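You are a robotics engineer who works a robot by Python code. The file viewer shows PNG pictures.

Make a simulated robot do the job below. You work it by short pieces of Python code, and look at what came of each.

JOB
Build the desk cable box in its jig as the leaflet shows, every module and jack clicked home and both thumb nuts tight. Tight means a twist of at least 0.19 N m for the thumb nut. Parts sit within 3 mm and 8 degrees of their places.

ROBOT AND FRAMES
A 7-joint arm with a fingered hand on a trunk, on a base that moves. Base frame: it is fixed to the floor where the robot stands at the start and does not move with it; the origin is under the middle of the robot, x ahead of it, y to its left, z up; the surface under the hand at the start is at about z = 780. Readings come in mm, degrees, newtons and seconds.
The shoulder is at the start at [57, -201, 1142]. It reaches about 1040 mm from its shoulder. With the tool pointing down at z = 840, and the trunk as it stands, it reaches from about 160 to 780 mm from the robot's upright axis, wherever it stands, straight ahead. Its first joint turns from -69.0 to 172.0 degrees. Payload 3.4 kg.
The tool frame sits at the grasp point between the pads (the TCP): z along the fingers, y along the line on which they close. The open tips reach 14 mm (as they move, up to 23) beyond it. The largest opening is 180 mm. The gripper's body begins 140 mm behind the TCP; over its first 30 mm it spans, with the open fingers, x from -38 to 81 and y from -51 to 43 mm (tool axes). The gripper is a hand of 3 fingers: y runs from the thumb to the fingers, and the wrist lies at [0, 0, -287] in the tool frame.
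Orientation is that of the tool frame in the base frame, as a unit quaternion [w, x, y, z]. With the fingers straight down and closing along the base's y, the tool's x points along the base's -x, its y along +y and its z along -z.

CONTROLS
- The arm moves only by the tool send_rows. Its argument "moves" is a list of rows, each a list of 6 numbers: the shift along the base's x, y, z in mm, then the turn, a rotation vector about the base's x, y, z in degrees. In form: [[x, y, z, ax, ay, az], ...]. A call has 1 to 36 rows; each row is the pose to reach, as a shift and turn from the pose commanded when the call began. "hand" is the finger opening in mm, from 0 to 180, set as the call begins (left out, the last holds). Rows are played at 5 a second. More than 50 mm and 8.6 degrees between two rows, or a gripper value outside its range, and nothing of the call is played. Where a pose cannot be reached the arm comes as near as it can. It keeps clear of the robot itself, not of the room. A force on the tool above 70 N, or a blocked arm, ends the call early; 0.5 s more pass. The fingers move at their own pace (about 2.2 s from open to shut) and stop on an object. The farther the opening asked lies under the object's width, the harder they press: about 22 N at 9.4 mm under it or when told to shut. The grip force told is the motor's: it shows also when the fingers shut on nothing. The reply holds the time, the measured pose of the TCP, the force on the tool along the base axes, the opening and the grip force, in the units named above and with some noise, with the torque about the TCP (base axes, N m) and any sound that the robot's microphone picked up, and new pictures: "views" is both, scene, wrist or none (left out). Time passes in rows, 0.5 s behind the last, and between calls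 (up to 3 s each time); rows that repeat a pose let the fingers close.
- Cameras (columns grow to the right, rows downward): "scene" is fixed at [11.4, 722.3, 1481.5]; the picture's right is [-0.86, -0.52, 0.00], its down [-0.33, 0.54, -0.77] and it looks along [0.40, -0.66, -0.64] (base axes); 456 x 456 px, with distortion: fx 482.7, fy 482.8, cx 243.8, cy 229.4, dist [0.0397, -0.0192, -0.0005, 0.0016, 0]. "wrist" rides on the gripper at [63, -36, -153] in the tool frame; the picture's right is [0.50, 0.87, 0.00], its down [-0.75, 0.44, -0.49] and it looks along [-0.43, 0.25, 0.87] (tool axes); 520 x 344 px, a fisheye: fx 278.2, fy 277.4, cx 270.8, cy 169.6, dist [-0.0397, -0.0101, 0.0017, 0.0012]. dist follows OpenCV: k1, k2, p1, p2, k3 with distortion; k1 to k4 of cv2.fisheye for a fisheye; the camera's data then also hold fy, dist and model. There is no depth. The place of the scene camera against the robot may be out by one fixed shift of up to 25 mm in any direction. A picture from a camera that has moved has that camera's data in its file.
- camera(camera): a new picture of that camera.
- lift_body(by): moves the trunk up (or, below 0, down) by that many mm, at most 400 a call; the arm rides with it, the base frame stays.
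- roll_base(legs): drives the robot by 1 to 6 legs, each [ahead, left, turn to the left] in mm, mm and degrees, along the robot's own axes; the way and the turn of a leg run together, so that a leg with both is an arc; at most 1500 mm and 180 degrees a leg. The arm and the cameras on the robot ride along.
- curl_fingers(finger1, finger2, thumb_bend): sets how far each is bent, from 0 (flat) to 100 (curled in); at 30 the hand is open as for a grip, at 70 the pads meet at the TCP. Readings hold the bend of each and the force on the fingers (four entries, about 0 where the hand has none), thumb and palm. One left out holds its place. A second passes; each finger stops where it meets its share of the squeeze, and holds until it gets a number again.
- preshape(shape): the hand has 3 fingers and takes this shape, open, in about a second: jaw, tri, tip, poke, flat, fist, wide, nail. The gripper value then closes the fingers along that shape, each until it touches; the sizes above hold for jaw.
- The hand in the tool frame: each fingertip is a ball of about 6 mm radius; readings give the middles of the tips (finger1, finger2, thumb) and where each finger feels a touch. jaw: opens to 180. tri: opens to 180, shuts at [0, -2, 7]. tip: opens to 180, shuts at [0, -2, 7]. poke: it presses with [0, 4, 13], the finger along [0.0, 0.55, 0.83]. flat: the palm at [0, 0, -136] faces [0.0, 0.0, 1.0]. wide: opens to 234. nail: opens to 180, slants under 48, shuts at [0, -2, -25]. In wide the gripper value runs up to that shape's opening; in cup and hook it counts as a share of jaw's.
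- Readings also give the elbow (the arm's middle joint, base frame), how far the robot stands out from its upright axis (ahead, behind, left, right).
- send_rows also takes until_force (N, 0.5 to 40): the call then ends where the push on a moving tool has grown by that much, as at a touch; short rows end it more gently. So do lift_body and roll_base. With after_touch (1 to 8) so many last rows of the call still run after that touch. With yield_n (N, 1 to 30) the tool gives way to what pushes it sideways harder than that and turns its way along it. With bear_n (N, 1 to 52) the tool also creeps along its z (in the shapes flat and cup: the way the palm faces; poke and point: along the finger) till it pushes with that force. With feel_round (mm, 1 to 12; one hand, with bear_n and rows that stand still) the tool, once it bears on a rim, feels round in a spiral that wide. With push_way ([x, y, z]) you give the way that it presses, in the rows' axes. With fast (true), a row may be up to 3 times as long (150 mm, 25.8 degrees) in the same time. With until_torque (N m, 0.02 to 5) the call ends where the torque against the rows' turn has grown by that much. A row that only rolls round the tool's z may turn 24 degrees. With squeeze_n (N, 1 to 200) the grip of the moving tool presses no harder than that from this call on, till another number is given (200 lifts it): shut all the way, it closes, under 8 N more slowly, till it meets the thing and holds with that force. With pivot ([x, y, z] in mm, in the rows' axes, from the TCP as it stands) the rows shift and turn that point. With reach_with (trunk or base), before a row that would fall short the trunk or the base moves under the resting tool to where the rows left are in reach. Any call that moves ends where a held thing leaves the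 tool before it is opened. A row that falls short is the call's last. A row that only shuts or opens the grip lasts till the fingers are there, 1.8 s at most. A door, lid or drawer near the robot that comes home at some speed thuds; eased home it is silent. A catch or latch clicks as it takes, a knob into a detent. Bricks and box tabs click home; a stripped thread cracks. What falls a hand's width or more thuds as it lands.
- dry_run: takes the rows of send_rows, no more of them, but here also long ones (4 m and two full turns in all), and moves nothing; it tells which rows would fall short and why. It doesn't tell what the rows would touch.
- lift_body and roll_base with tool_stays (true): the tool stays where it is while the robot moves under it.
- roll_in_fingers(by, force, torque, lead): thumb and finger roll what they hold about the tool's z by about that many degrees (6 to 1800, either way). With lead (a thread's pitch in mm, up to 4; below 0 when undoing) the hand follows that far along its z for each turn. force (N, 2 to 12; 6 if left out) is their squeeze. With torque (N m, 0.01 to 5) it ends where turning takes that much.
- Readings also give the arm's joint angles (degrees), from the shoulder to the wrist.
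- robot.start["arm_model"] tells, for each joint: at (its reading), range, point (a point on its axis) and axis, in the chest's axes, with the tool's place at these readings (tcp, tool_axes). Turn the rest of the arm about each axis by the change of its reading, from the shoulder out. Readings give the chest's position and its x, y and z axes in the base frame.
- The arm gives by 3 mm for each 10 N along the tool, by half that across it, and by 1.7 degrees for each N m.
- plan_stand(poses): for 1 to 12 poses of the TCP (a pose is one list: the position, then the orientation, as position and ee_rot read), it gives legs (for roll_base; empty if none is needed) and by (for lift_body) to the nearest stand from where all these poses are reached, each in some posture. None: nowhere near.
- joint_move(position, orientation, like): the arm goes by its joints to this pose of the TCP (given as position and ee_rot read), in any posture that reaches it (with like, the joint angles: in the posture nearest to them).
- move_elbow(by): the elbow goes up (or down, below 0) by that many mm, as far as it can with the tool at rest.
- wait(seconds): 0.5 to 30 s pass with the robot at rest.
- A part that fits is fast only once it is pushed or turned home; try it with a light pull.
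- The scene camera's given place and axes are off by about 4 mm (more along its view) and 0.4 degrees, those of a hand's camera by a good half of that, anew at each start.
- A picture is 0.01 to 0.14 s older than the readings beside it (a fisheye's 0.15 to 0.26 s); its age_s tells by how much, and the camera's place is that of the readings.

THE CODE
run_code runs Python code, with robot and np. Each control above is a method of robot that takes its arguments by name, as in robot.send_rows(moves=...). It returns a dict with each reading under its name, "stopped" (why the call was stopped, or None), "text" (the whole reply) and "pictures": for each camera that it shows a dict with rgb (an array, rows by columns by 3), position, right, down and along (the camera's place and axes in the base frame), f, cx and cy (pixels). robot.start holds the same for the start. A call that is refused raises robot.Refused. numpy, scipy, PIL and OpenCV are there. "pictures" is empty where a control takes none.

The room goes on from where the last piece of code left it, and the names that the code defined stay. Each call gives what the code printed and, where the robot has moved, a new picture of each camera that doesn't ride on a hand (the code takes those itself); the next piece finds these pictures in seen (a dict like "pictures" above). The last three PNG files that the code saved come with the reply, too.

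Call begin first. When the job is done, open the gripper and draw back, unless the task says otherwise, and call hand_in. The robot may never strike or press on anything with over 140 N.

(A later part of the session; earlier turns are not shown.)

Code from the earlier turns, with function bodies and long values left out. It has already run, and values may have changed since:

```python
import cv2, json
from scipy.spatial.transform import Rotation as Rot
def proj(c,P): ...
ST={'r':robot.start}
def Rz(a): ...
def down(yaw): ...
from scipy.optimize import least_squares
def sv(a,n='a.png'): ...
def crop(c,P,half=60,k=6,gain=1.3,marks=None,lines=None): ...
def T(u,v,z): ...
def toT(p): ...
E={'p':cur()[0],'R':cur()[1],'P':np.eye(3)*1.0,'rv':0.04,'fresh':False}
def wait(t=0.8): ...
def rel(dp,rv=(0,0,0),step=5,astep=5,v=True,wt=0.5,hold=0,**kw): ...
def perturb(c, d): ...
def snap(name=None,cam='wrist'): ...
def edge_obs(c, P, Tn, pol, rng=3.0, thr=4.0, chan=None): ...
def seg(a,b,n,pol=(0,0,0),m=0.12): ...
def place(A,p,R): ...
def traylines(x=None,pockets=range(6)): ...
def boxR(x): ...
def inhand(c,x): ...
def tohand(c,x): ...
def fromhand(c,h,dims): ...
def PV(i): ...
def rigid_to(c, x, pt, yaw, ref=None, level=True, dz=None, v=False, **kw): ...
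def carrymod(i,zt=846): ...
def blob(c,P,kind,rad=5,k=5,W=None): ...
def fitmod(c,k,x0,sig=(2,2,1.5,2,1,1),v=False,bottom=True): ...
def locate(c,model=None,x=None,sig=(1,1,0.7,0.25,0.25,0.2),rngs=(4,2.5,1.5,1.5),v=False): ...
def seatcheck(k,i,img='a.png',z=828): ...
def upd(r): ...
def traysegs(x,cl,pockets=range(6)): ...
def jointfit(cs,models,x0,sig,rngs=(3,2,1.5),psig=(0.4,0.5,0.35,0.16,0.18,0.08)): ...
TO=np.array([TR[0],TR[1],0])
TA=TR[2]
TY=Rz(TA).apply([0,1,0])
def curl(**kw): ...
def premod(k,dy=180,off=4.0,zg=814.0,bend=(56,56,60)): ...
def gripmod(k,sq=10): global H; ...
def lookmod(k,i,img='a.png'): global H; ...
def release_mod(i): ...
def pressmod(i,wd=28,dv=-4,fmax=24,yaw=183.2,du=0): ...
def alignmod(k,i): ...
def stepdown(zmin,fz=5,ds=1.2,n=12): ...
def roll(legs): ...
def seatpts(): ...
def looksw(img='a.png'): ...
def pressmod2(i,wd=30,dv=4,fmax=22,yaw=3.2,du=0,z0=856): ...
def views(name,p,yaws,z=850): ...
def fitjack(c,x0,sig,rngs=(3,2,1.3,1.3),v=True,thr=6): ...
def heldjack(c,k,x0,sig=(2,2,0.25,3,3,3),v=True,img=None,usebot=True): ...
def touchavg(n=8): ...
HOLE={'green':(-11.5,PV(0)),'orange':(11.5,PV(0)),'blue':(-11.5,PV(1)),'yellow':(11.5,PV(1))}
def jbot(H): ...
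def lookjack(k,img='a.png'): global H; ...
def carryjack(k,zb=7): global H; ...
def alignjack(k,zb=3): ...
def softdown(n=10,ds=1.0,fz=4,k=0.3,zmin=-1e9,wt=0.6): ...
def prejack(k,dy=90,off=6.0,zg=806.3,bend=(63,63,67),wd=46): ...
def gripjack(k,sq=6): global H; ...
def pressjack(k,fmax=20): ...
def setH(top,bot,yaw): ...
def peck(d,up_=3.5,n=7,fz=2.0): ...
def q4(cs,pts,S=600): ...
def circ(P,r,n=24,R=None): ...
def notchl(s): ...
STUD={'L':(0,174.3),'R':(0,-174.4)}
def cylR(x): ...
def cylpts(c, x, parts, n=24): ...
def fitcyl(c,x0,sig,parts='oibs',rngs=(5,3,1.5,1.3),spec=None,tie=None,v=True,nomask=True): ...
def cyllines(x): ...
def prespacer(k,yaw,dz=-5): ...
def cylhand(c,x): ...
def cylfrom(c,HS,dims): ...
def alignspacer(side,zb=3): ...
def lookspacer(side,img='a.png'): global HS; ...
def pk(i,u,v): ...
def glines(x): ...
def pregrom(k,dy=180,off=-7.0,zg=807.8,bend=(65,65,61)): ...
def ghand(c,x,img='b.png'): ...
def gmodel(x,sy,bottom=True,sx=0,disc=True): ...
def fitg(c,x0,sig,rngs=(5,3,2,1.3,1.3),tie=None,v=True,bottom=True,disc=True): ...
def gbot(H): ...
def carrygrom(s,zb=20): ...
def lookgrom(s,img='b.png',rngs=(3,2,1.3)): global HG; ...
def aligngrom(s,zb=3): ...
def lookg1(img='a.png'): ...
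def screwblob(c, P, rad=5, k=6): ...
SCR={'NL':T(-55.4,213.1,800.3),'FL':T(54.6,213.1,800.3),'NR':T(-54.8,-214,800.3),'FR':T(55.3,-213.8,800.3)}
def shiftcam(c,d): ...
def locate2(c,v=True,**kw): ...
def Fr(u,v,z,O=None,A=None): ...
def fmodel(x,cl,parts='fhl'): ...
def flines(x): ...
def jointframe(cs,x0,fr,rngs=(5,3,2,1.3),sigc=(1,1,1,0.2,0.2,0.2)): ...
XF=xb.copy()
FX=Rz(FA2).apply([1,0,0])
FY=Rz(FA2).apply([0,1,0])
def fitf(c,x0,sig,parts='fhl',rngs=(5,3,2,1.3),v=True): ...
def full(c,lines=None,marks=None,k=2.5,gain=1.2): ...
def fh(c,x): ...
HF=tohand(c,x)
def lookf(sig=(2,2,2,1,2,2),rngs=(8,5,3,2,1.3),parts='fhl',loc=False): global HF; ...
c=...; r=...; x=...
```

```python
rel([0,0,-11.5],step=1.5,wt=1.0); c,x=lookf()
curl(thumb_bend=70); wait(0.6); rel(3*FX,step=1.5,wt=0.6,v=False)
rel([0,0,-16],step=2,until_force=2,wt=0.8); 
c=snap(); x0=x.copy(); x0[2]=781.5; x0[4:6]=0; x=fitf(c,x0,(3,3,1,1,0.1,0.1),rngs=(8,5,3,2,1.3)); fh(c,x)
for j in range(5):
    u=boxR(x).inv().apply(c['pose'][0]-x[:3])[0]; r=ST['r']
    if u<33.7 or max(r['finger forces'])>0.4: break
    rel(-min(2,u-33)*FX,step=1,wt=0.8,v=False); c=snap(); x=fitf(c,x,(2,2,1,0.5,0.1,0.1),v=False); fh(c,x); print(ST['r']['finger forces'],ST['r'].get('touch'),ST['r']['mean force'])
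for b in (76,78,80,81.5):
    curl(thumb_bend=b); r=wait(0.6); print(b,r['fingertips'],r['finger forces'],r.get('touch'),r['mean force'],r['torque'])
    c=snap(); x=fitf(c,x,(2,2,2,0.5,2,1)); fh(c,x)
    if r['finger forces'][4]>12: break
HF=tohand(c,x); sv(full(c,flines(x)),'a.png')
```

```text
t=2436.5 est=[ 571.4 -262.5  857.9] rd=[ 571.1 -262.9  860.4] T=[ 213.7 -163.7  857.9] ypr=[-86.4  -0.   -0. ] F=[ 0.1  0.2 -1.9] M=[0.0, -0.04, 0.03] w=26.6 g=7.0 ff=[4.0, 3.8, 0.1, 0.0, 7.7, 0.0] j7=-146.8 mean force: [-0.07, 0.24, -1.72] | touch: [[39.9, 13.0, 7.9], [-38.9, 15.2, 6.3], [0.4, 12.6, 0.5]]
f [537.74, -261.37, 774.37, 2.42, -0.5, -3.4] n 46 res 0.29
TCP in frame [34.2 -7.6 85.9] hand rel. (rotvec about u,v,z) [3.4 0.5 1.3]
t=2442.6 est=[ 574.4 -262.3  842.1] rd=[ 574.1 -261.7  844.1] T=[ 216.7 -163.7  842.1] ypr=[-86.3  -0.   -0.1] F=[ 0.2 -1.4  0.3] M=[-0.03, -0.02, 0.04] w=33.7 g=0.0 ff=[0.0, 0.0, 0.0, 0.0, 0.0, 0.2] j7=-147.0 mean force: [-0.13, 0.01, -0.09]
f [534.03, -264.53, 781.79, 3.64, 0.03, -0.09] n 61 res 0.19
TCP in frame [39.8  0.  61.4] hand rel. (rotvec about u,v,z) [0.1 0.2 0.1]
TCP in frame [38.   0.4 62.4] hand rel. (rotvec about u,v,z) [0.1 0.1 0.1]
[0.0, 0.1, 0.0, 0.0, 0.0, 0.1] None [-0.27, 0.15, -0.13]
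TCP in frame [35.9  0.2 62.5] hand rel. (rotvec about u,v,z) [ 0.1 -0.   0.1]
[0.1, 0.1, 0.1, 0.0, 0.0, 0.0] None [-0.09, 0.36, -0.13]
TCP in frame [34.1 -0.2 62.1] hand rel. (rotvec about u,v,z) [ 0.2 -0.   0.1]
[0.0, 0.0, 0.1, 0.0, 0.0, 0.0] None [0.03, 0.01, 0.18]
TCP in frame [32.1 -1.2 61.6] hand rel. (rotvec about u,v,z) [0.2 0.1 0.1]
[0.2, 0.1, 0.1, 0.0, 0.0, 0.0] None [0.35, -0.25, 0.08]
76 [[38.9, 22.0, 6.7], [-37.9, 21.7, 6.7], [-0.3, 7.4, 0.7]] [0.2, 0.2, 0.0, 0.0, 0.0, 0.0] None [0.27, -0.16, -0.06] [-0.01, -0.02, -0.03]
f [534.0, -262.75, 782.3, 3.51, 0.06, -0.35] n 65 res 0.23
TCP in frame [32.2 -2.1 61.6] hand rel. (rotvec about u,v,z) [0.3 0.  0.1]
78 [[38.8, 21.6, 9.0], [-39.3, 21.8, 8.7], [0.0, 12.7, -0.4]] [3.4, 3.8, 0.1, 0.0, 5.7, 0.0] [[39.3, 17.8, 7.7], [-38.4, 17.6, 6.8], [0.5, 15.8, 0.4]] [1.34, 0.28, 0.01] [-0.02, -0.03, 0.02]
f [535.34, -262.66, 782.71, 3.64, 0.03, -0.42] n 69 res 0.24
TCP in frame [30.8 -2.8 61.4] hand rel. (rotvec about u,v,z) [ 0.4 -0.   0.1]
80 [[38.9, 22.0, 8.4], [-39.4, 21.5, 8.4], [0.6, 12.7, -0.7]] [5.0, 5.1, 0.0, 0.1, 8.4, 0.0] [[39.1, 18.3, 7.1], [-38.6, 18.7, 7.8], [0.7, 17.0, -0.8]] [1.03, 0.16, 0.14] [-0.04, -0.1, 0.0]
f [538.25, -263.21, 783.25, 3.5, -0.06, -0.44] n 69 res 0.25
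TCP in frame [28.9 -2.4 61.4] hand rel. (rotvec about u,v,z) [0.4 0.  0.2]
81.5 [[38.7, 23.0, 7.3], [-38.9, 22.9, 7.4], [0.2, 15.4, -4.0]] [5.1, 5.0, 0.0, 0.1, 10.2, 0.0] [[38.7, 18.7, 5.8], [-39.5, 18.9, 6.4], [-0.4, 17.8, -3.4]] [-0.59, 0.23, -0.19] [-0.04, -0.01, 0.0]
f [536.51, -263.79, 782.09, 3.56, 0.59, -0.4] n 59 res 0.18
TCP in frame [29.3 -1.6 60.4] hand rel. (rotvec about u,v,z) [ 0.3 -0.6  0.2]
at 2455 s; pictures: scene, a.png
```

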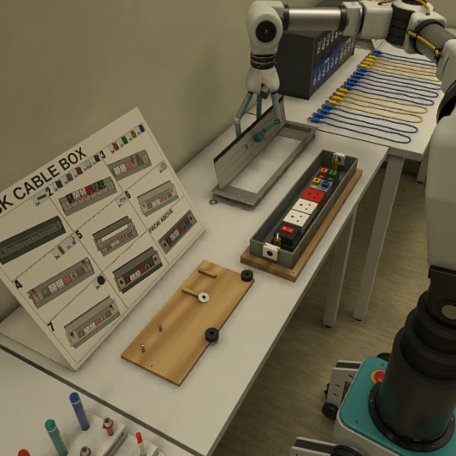

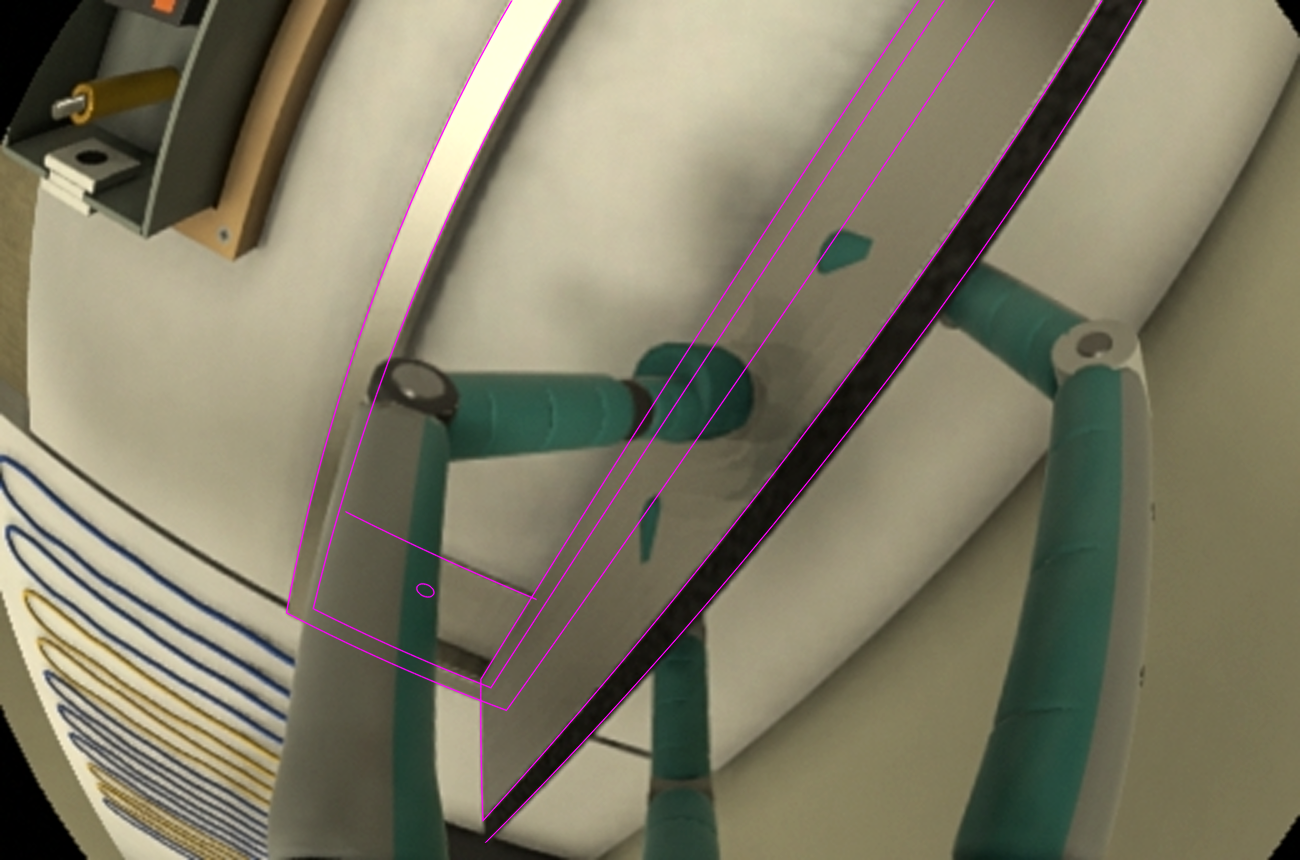

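```python
for j in range(4):
    rel([0,0,3.5],step=1.5,wt=1.0,v=False); r=ST['r']; print(r['fingertips'],r['finger forces'],r['mean force'],r['torque'])
    c,x=lookf(rngs=(5,3,2,1.3))
for j in range(3):
    r=wait(5); print(r['time_s'],r['finger forces'],r['mean force'],r['torque']); c,x=lookf(rngs=(5,3,2,1.3))
sv(full(c,flines(x)),'a.png')
s=snap(cam='scene'); sv(cv2.resize(s['rgb'][80:230,190:340],None,fx=6,fy=6,interpolation=cv2.INTER_CUBIC),'b.png')
```

```text
[[39.0, 23.9, 7.5], [-38.9, 22.9, 7.4], [0.2, 15.4, -4.0]] [5.4, 5.2, 0.0, 0.1, 9.9, 0.0] [-0.03, -0.05, -1.72] [-0.04, -0.06, -0.01]
f [538.28, -263.98, 783.92, 3.26, -0.93, -0.41] n 62 res 0.17
TCP in frame [29.2 -1.8 61.4] hand rel. (rotvec about u,v,z) [0.3 1.  0.5]
[[39.0, 23.9, 7.5], [-38.9, 22.9, 7.4], [0.2, 15.4, -4.0]] [5.5, 5.3, 0.0, 0.0, 10.3, 0.0] [0.12, -0.34, -4.25] [-0.01, 0.0, 0.04]
f [539.71, -261.52, 786.54, 3.29, -2.84, -0.24] n 64 res 0.18
TCP in frame [29.1 -1.8 62.1] hand rel. (rotvec about u,v,z) [0.2 2.9 0.4]
[[39.0, 23.9, 7.5], [-39.6, 25.0, 7.0], [0.2, 15.4, -4.0]] [5.5, 5.4, 0.0, 0.1, 10.4, 0.0] [-0.16, 0.15, -4.38] [-0.01, 0.0, -0.01]
f [541.02, -262.97, 790.46, 3.36, -3.89, -0.07] n 68 res 0.21
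TCP in frame [29.1 -1.2 62.8] hand rel. (rotvec about u,v,z) [0.1 4.  0.4]
[[39.0, 23.9, 7.5], [-39.6, 25.0, 7.0], [0.2, 15.4, -4.0]] [5.5, 5.3, 0.0, 0.0, 10.5, 0.0] [-0.12, 0.14, -4.24] [-0.01, -0.03, 0.0]
f [542.04, -261.59, 792.25, 3.27, -3.75, -0.06] n 68 res 0.19
TCP in frame [29.  -1.3 62.8] hand rel. (rotvec about u,v,z) [0.1 3.9 0.4]
2467.9 [5.5, 5.5, 0.1, 0.0, 10.5, 0.0] [-0.08, 0.01, -4.41] [-0.01, -0.02, 0.02]
f [542.03, -261.79, 792.17, 3.27, -3.74, -0.02] n 68 res 0.2
TCP in frame [29.  -1.2 62.9] hand rel. (rotvec about u,v,z) [0.  3.9 0.4]
2472.9 [5.5, 5.4, 0.0, 0.0, 10.5, 0.0] [0.0, -0.04, -4.4] [-0.03, -0.01, 0.03]
f [542.07, -261.87, 792.27, 3.28, -3.8, -0.01] n 70 res 0.2
TCP in frame [29.1 -1.1 62.8] hand rel. (rotvec about u,v,z) [0.  4.  0.4]
2477.9 [5.4, 5.4, 0.1, 0.1, 10.5, 0.1] [0.08, -0.02, -4.35] [-0.02, -0.04, 0.03]
f [542.03, -261.72, 792.26, 3.27, -3.8, -0.03] n 67 res 0.19
TCP in frame [29.1 -1.2 62.8] hand rel. (rotvec about u,v,z) [0.  4.  0.4]
at 2478 s; pictures: scene, a.png, b.png
```

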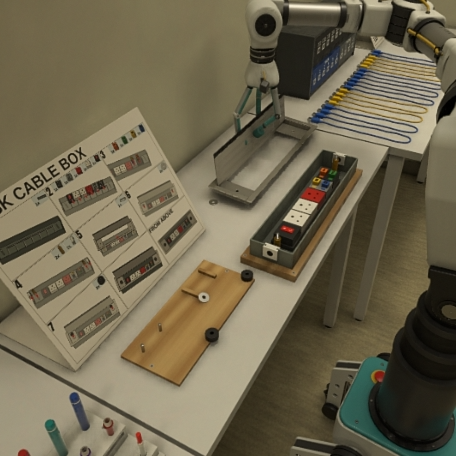

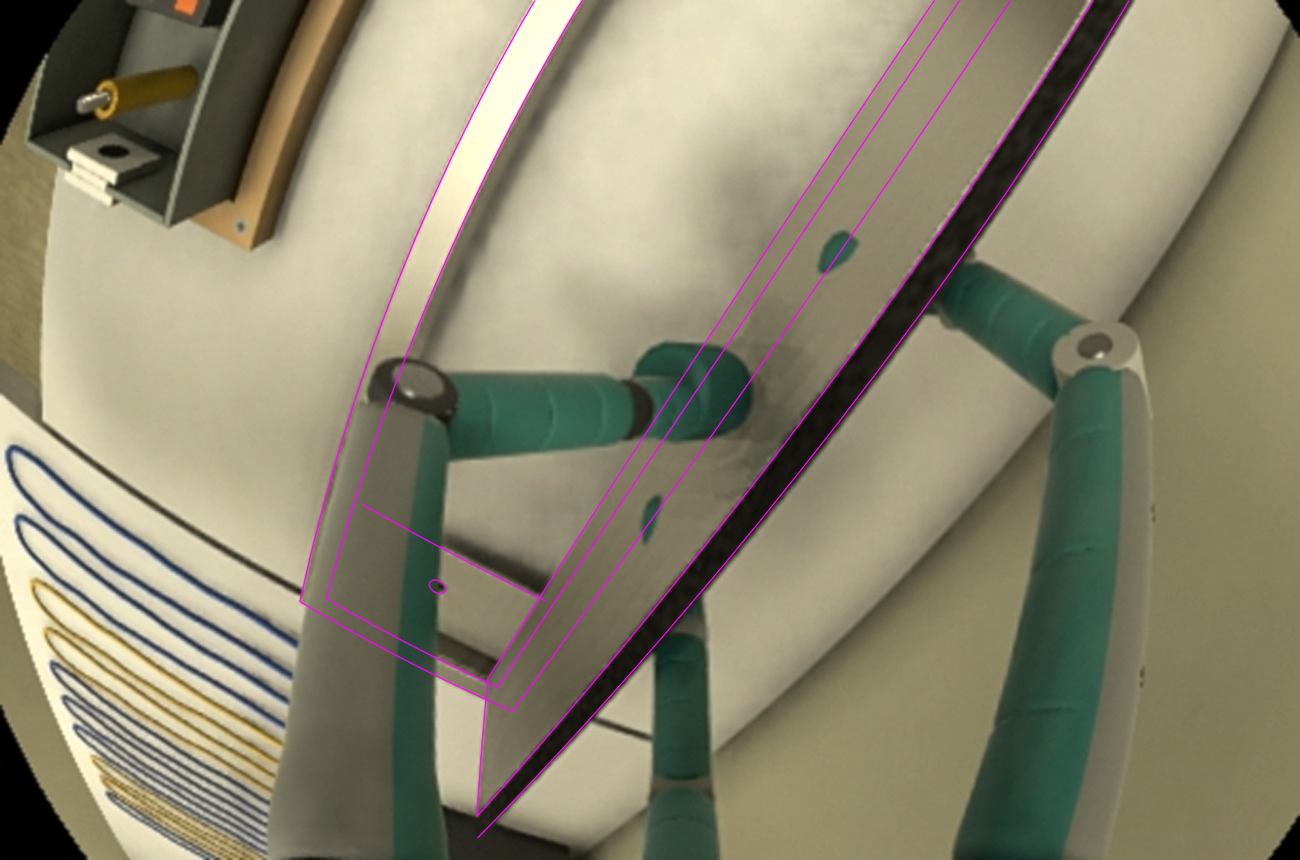

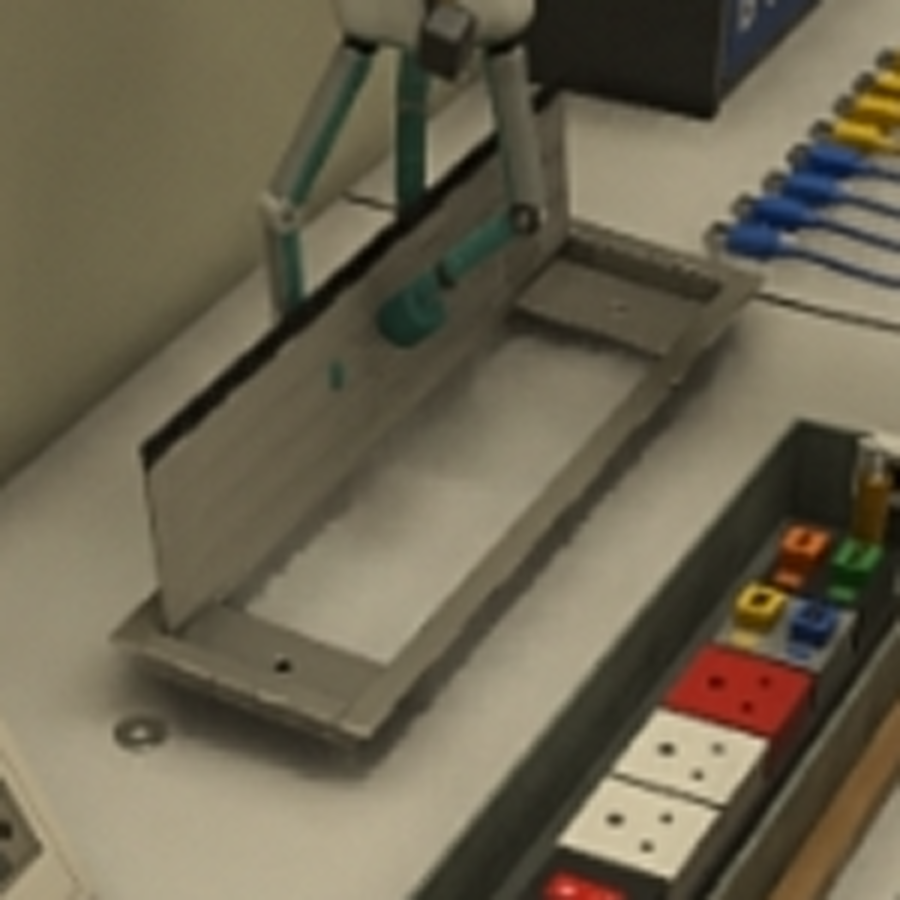

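```python
def snaps(n=3):
    ss=[snap(cam='scene') for i in range(n)]; s=dict(ss[0]); s['rgb']=np.mean([q['rgb'].astype(float) for q in ss],0).round().astype(np.uint8); return s
s0=snaps(4)
def pert2(c,d,o):
    Rr=Rot.from_rotvec(np.radians(d[3:6])); e=dict(c); e['position']=o+Rr.apply(c['position']-o)+d[:3]
    for k in ('right','down','along'): e[k]=Rr.apply(c[k])
    return e
OT=T(0,0,830); d=np.r_[-9,23,0,0,0,0.]
sc=pert2(s0,d,OT)
L=traylines(pockets=())+notchl(1)[1:]+[circ(T(*STUD[k],z),r) for k in 'LR' for z,r in ((852.5,3),(838.8,6.7))]
mk=[p[0] for p in seatpts()]+list(SCR.values())
sv(crop(sc,T(0,0,825),72,9,gain=1.5,lines=L,marks=mk),'a.png'); print(sc['crop'])
```

```text
(234, 126, 9)
at 2478 s; pictures: a.png
```

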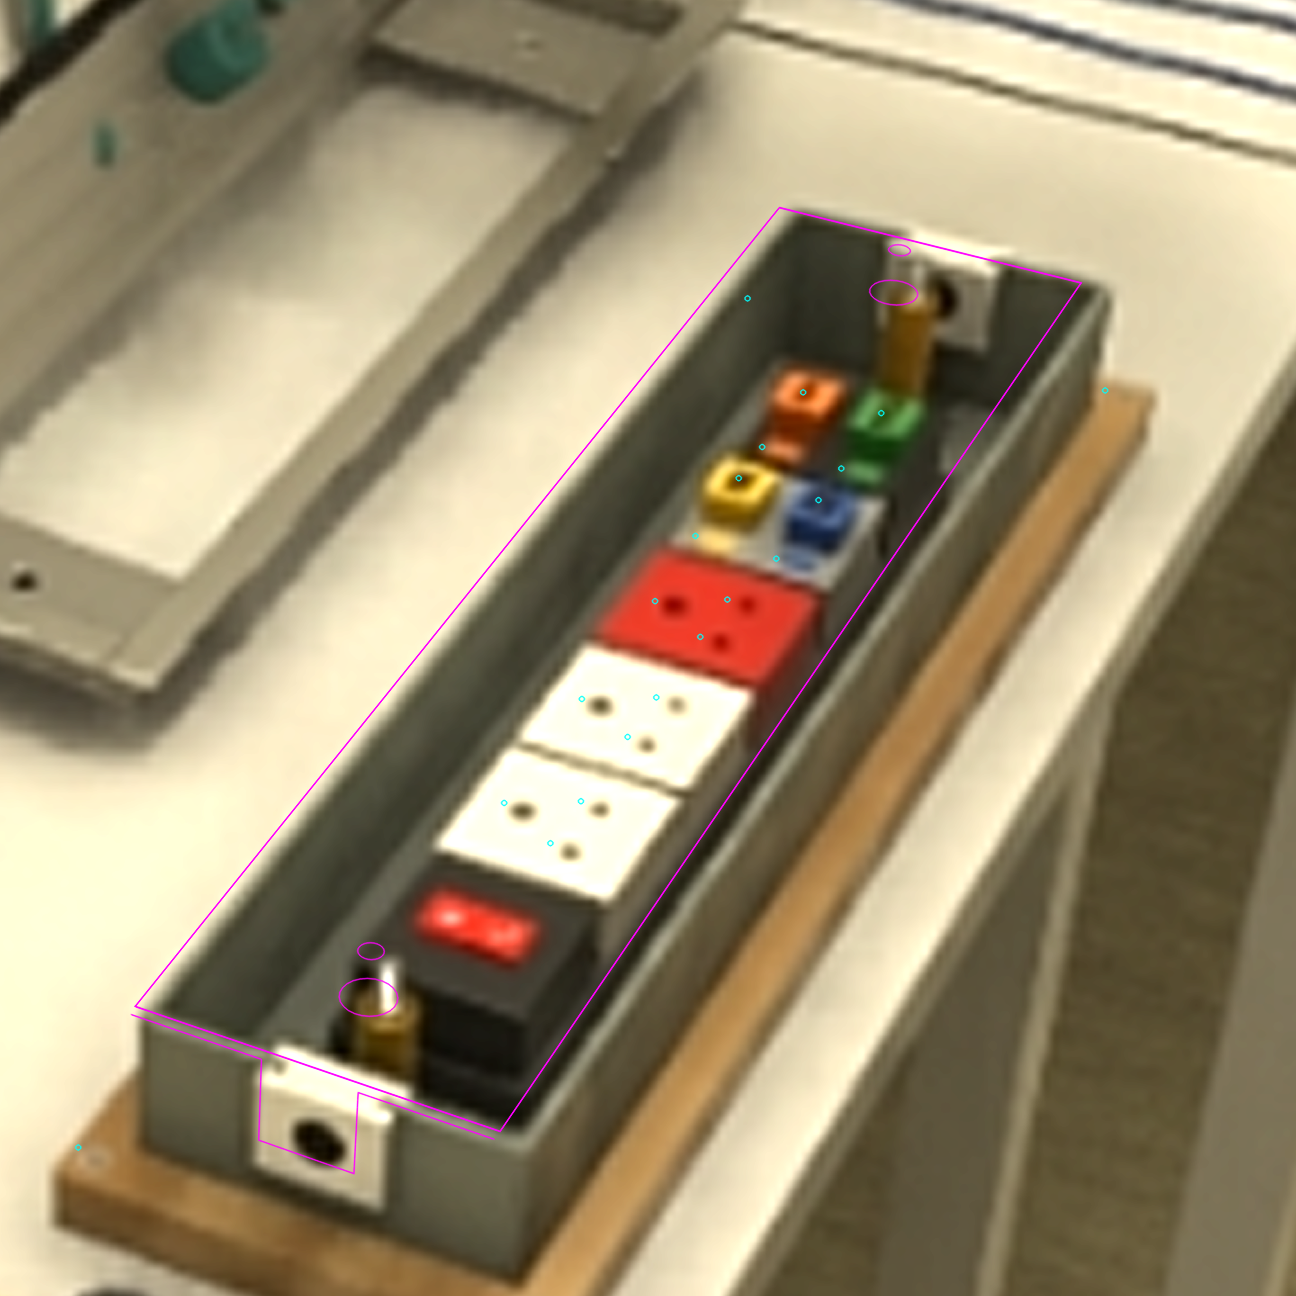

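```python
picks=[(674,605),(747,605),(720,642),(599,705),(677,705),(646,745),(522,811),(600,808),(570,851),(782,451),(863,473),(715,543),(797,564),(95,1159)]
u0,v0,k=sc['crop']; uvs=np.array([(u0+a/k,v0+b/k) for a,b in picks]); pm=proj(sc,mk)+[2.2,0.8]
P=np.array([mk[np.argmin(np.linalg.norm(pm-q,axis=1))] for q in uvs])
P=np.vstack([P,[T(*HOLE[k_],831) for k_ in ('orange','green','yellow','blue')],T(*STUD['L'],852.5)]); uvs=np.vstack([uvs,[(u0+a/k,v0+b/k) for a,b in ((807,390),(887,412),(739,479),(820,503),(389,964))]])
AR=np.vstack([seg((45.3,-200,839),(45.3,200,839),25,(1,0,0),0.02),seg((-45.3,-200,839),(-45.3,200,839),25,(-1,0,0),0.02)]+[seg((s*18,t*202.85,839),(s*44,t*202.85,839),4,(0,t,0),0.1) for s in (-1,1) for t in (-1,1)])
PR=place(AR,np.r_[TO[:2],0],Rz(TA))
for it in range(3):
    ob=edge_obs(pert2(s0,d,OT),*PR,rng=1.3,thr=4) if it else None
    def f(z):
        e=pert2(s0,z,OT); return np.r_[(proj(e,P)-uvs).ravel()*2,np.sum((proj(e,PR[0])-ob[0])*ob[1],1)[ob[2]]*0.5 if ob else [],0.3*(z-[-9,23,0,0,0,0])/[10,10,10,.5,.5,.5]]
    o=least_squares(f,d,loss='soft_l1',f_scale=0.4); d=o.x
DS=d; print(DS,np.round(o.fun[:2*len(P)].reshape(-1,2)/2,2).tolist())
def scn(n=3): return pert2(snaps(n),DS,OT)
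sc=pert2(s0,DS,OT); sv(crop(sc,T(0,0,825),72,8,gain=1.5,lines=L,marks=mk),'b.png')
rel([0,0,80],step=3,wt=0.8,v=False); rel([0,0,0],FY*3.8,astep=0.8,wt=1.5); c,x=lookf(rngs=(5,3,2,1.3),parts='fhl')
s=scn(); sv(crop(s,x[:3]+[0,0,20],75,8,gain=1.5,lines=flines(x)),'a.png')
```

```text
[-1.3 17.4 -4.6  0.1 -0.3  0.1] [[0.01, 0.04], [0.01, -0.16], [-0.02, -0.08], [0.16, -0.06], [-0.15, -0.26], [0.08, -0.26], [0.04, -0.15], [-0.02, -0.03], [-0.09, -0.08], [-0.04, -0.17], [-0.16, -0.23], [-0.04, -0.41], [-0.08, -0.21], [-0.2, -0.01], [-0.16, 0.63], [-0.19, 0.51], [0.05, 0.51], [0.11, 0.32], [-0.1, -0.42]]
t=2487.3 est=[ 567.1 -262.9  936.5] rd=[ 568.2 -261.4  937. ] T=[ 209.4 -163.8  936.5] ypr=[-86.3   0.   -3.9] F=[-0.2 -0.6 -4.3] M=[0.02, -0.02, 0.0] w=26.1 g=10.7 ff=[5.7, 5.6, 0.0, 0.0, 10.6, 0.1] j7=-148.1 mean force: [0.12, -0.17, -4.35] | touch: [[38.7, 20.0, 5.7], [-39.3, 20.6, 6.3], [0.2, 17.5, -3.4]]
f [540.88, -262.14, 872.93, 3.25, -2.18, 0.12] n 74 res 0.2
TCP in frame [29.2 -1.3 63.1] hand rel. (rotvec about u,v,z) [-0.   6.   0.3]
at 2487 s; pictures: scene, b.png, a.png
```

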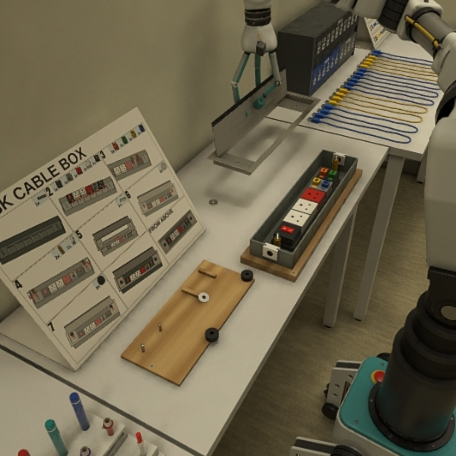

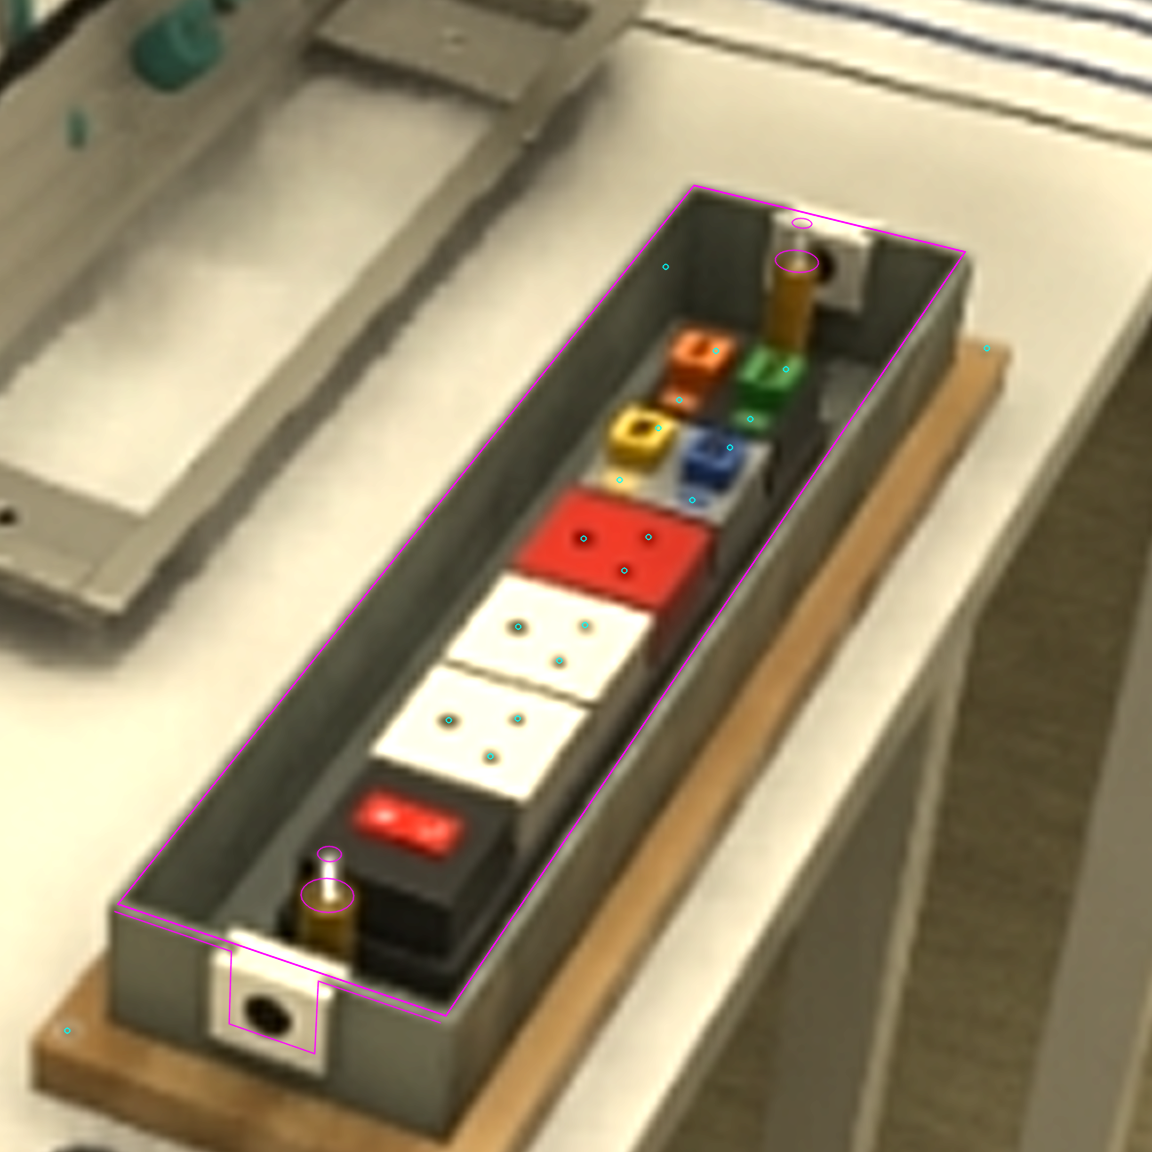

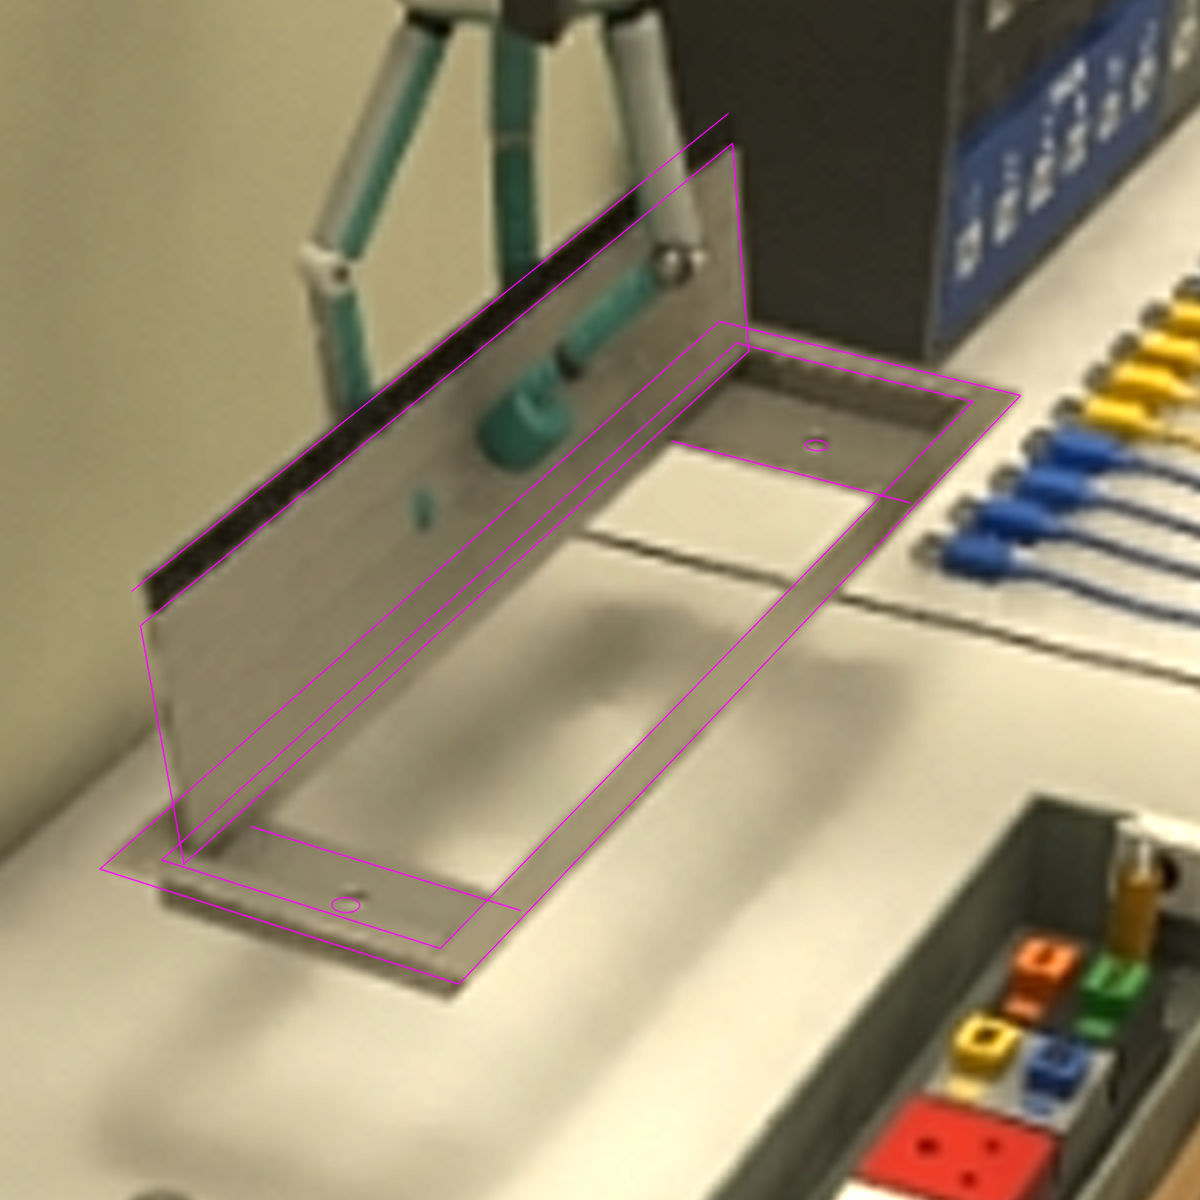

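```python
def fit2(cams,x0,sig,rngs=(3,2,1.3,1.3),v=True,parts=('fhl','fhl'),wts=(1,1)):
    x=np.array(x0,float); x0=x.copy(); sig=np.array(sig,float); As=[fmodel(x,None,p) for p in parts]; dc=np.zeros(3)
    for rg in rngs:
        ob=[edge_obs(perturb(c,np.r_[dc,0,0,0]) if i==0 else c,*place(A,x[:3],boxR(x)),rng=rg,thr=4) for i,(c,A) in enumerate(zip(cams,As))]
        def f(z):
            e=np.concatenate([w*np.sum((proj(perturb(c,np.r_[z[6:],0,0,0]) if i==0 else c,place(A,z[:3],boxR(z))[0])-o[0])*o[1],1)[o[2]] for i,(c,A,o,w) in enumerate(zip(cams,As,ob,wts))]); s_=max(0.4,rg/3)
            return np.r_[0.5*(z[:6]-x0[:6])/sig,z[6:]/0.7,np.sign(e)*s_*np.sqrt(np.log1p((e/s_)**2))]
        o=least_squares(f,np.r_[x[:6],dc]); x[:6]=o.x[:6]; dc=o.x[6:]
    if v: print('f2',np.round(x[:6],2).tolist(),'dc',dc.round(1),'n',[int(q[2].sum()) for q in ob],'res',np.round(np.abs(o.fun[9:]).mean(),2))
    return x
def holes(x): return [toT(x[:3]+boxR(x).apply([0,s*174.2,0]))-[*STUD[k],852.5] for s,k in ((1,'L'),(-1,'R'))]
def look2(img=True,loc=True):
    global HF
    c=snap()
    if loc: c=locate2(c,maxd=130,skip=LSKIP)
    s=scn(); x1=fitf(c,fromhand(c,HF,XF[6:]),(2,2,2,1,2,2),rngs=(5,3,2,1.3),v=False)
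    x=fit2([c,s],x1,(2,2,2,1,2,2)); HF=tohand(c,x)
    print('wrist only',np.round(holes(x1),1).tolist(),np.round(x1[3:6],2)); print('both      ',np.round(holes(x),1).tolist(),np.round(x[3:6],2),ST['r']['mean force'])
    if img:
        st=[circ(T(*STUD[k],852.5),3) for k in 'LR']
        sv(full(c,flines(x)+traylines(pockets=())[:1]+st),'a.png'); sv(crop(s,x[:3]+[0,0,20],75,8,gain=1.5,lines=flines(x)+st),'b.png')
    return c,s,x
LSKIP=()
d=T(0,0,0)-x[:3]; d[2]=0
rel(d,step=4,wt=0.8,v=False,until_force=3); rel([0,0,0],TY*3.5,astep=0.8,wt=1.5)
c,s,x=look2()
```

```text
t=2501.9 est=[ 375.2 -111.6  936.5] rd=[ 374.3 -111.   936.4] T=[ 26.1  -2.2 936.5] ypr=[-86.3   0.   -7.4] F=[-0.7  0.2 -4. ] M=[0.0, -0.02, 0.0] w=26.1 g=11.0 ff=[5.7, 5.8, 0.1, 0.0, 10.9, 0.1] j7=-107.9 mean force: [0.22, 0.0, -4.49] | touch: [[39.4, 19.8, 5.7], [-39.4, 20.1, 7.7], [-0.3, 17.9, -3.3]]
locate [-1.62, -0.87, -0.25, -0.06, 0.02, 0.33] edges 25 17 pts 11 0.08
f2 [344.7, -112.31, 871.62, 3.63, -0.08, 0.48] dc [-0.6  0.1 -0.5] n [71, 157] res 0.29
wrist only [[-4.9, 0.7, 19.1], [-2.8, 1.1, 20.5]] [ 3.5 -0.1 -0.2]
both       [[-5.8, -1.4, 20.6], [-3.0, -1.0, 17.7]] [ 3.6 -0.1  0.5] [0.22, 0.0, -4.49]
at 2502 s; pictures: scene, a.png, b.png
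```

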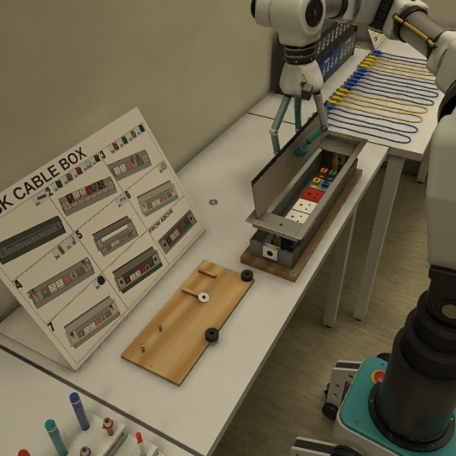

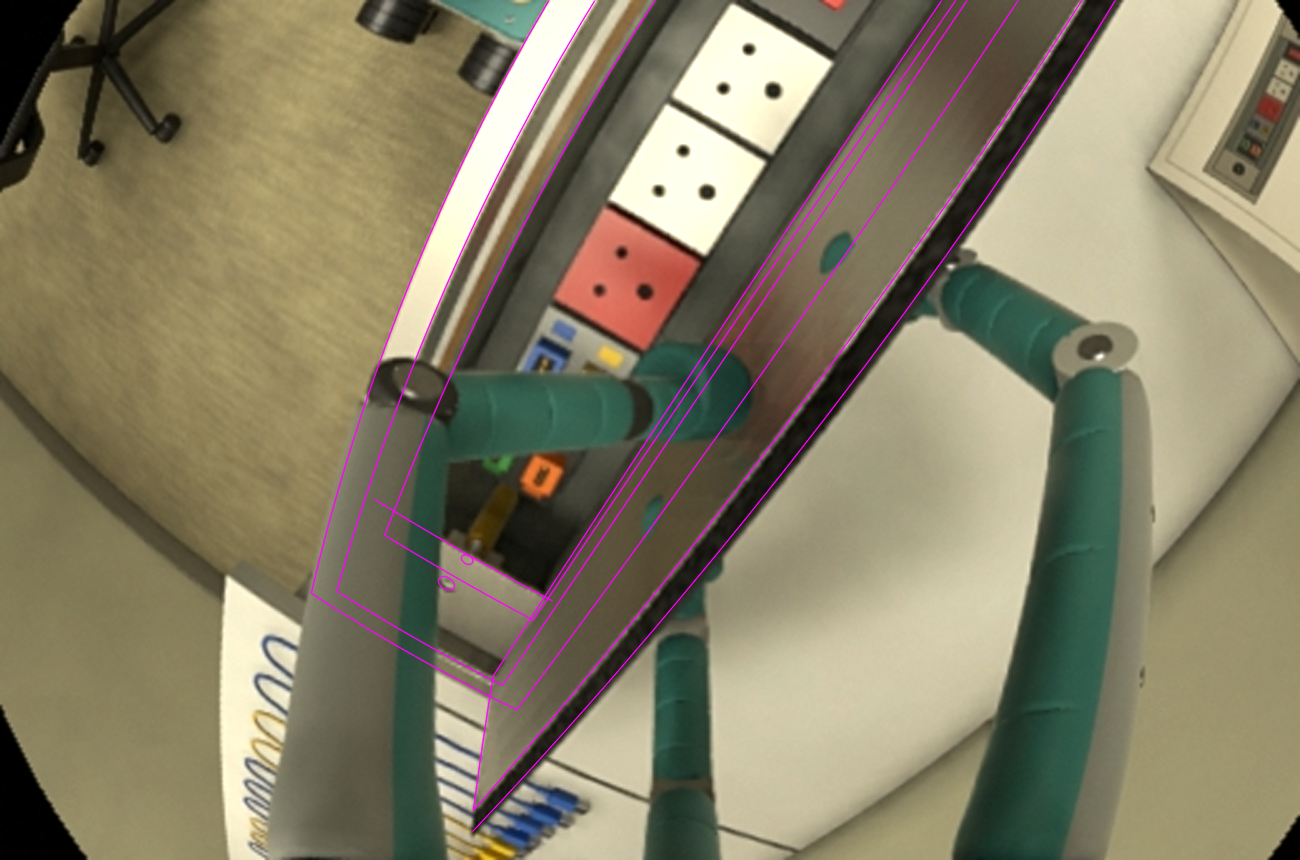

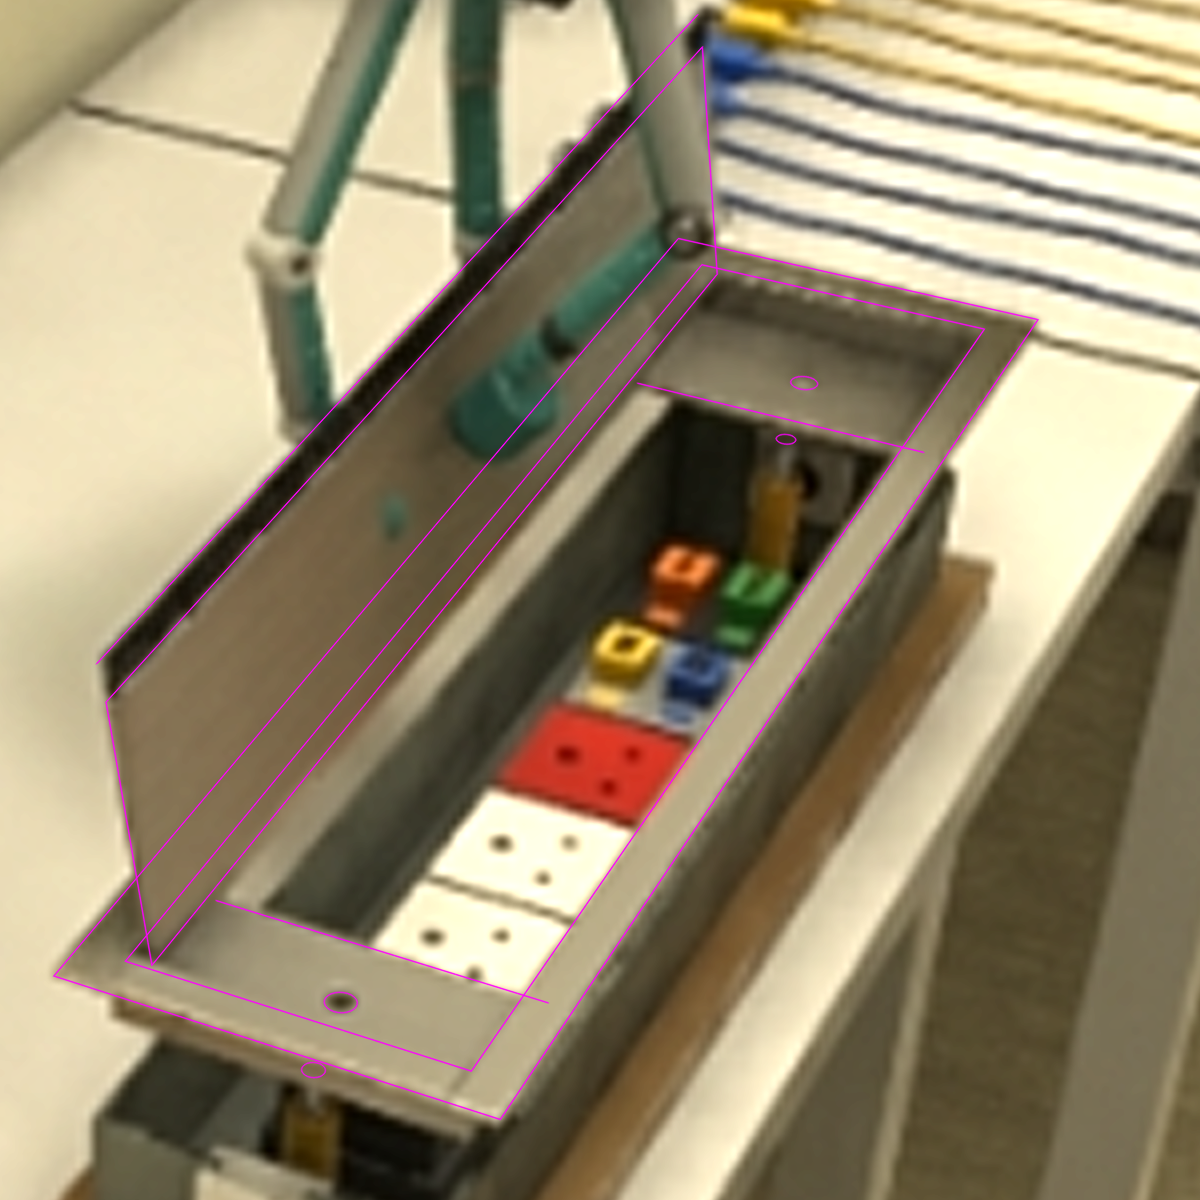

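```python
def look2(img=True):
    global HF
    c=locate2(snap(),maxd=150,rngs=(0,0),v=False)
    s=scn(); x1=fitf(c,fromhand(c,HF,XF[6:]),(2,2,2,1,2,2),rngs=(5,3,2,1.3),v=False)
    x=fit2([c,s],x1,(2,2,2,1,2,2),v=False); HF=tohand(c,x)
    print('wrist',np.round(holes(x1),1).tolist(),np.round(x1[3:6],2),'| both',np.round(holes(x),1).tolist(),np.round(x[3:6],2),ST['r']['mean force'],ST['r']['torque'])
    if img:
        st=[circ(T(*STUD[k],852.5),3) for k in 'LR']
        sv(full(c,flines(x)+traylines(pockets=())[:1]+st),'a.png'); sv(crop(s,x[:3]+[0,0,20],75,8,gain=1.5,lines=flines(x)+st),'b.png')
    return c,s,x
def corrf(c,x,zb,g=1.0,**kw):
    rv=(Rz(TA)*boxR(x).inv()).as_rotvec(degrees=True)*g; arm=x[:3]-c['pose'][0]; sh=Rot.from_rotvec(rv,degrees=True).apply(arm)-arm
    d=T(0,0,852.5+zb)-x[:3]; d[:2]*=g
    return rel(d-sh,rv,step=1.5,astep=0.5,wt=1.5,v=False,until_force=2,**kw)
c,s,x=look2(False); corrf(c,x,8)
for j in range(4):
    c,s,x=look2(); h=np.array(holes(x))
    if j and np.abs(h[:,:2]).max()<0.7: break
    corrf(c,x,4,g=0.75)
```

```text
wrist [[-4.6, 0.4, 19.1], [-3.2, 0.7, 19.8]] [ 3.4 -0.  -0.1] | both [[-5.5, -1.5, 20.5], [-3.2, -1.2, 17.4]] [ 3.5 -0.1  0.5] [0.22, 0.0, -4.49] [0.0, -0.02, 0.0]
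wrist [[1.6, 1.2, 6.4], [-0.0, 1.6, 10.5]] [ 2.9  0.1 -0.7] | both [[0.5, -0.5, 8.3], [-0.1, -0.2, 7.7]] [3.1 0.1 0.1] [-0.15, 0.02, -4.42] [0.01, -0.05, 0.02]
wrist [[1.8, 1.9, 0.6], [0.0, 2.2, 5.7]] [ 2.9  0.1 -0.8] | both [[0.9, -0.0, 3.5], [0.2, 0.3, 3.5]] [ 3.  -0.2 -0. ] [-0.06, -0.06, -4.42] [0.01, -0.03, 0.03]
wrist [[1.8, 2.4, 1.5], [-0.3, 2.8, 7.4]] [ 2.8  0.  -1. ] | both [[0.5, -0.1, 4.4], [-0.1, 0.2, 4.1]] [ 3.  -0.1  0.1] [0.06, 0.07, -4.45] [0.02, -0.03, 0.03]
at 2511 s; pictures: scene, a.png, b.png
```

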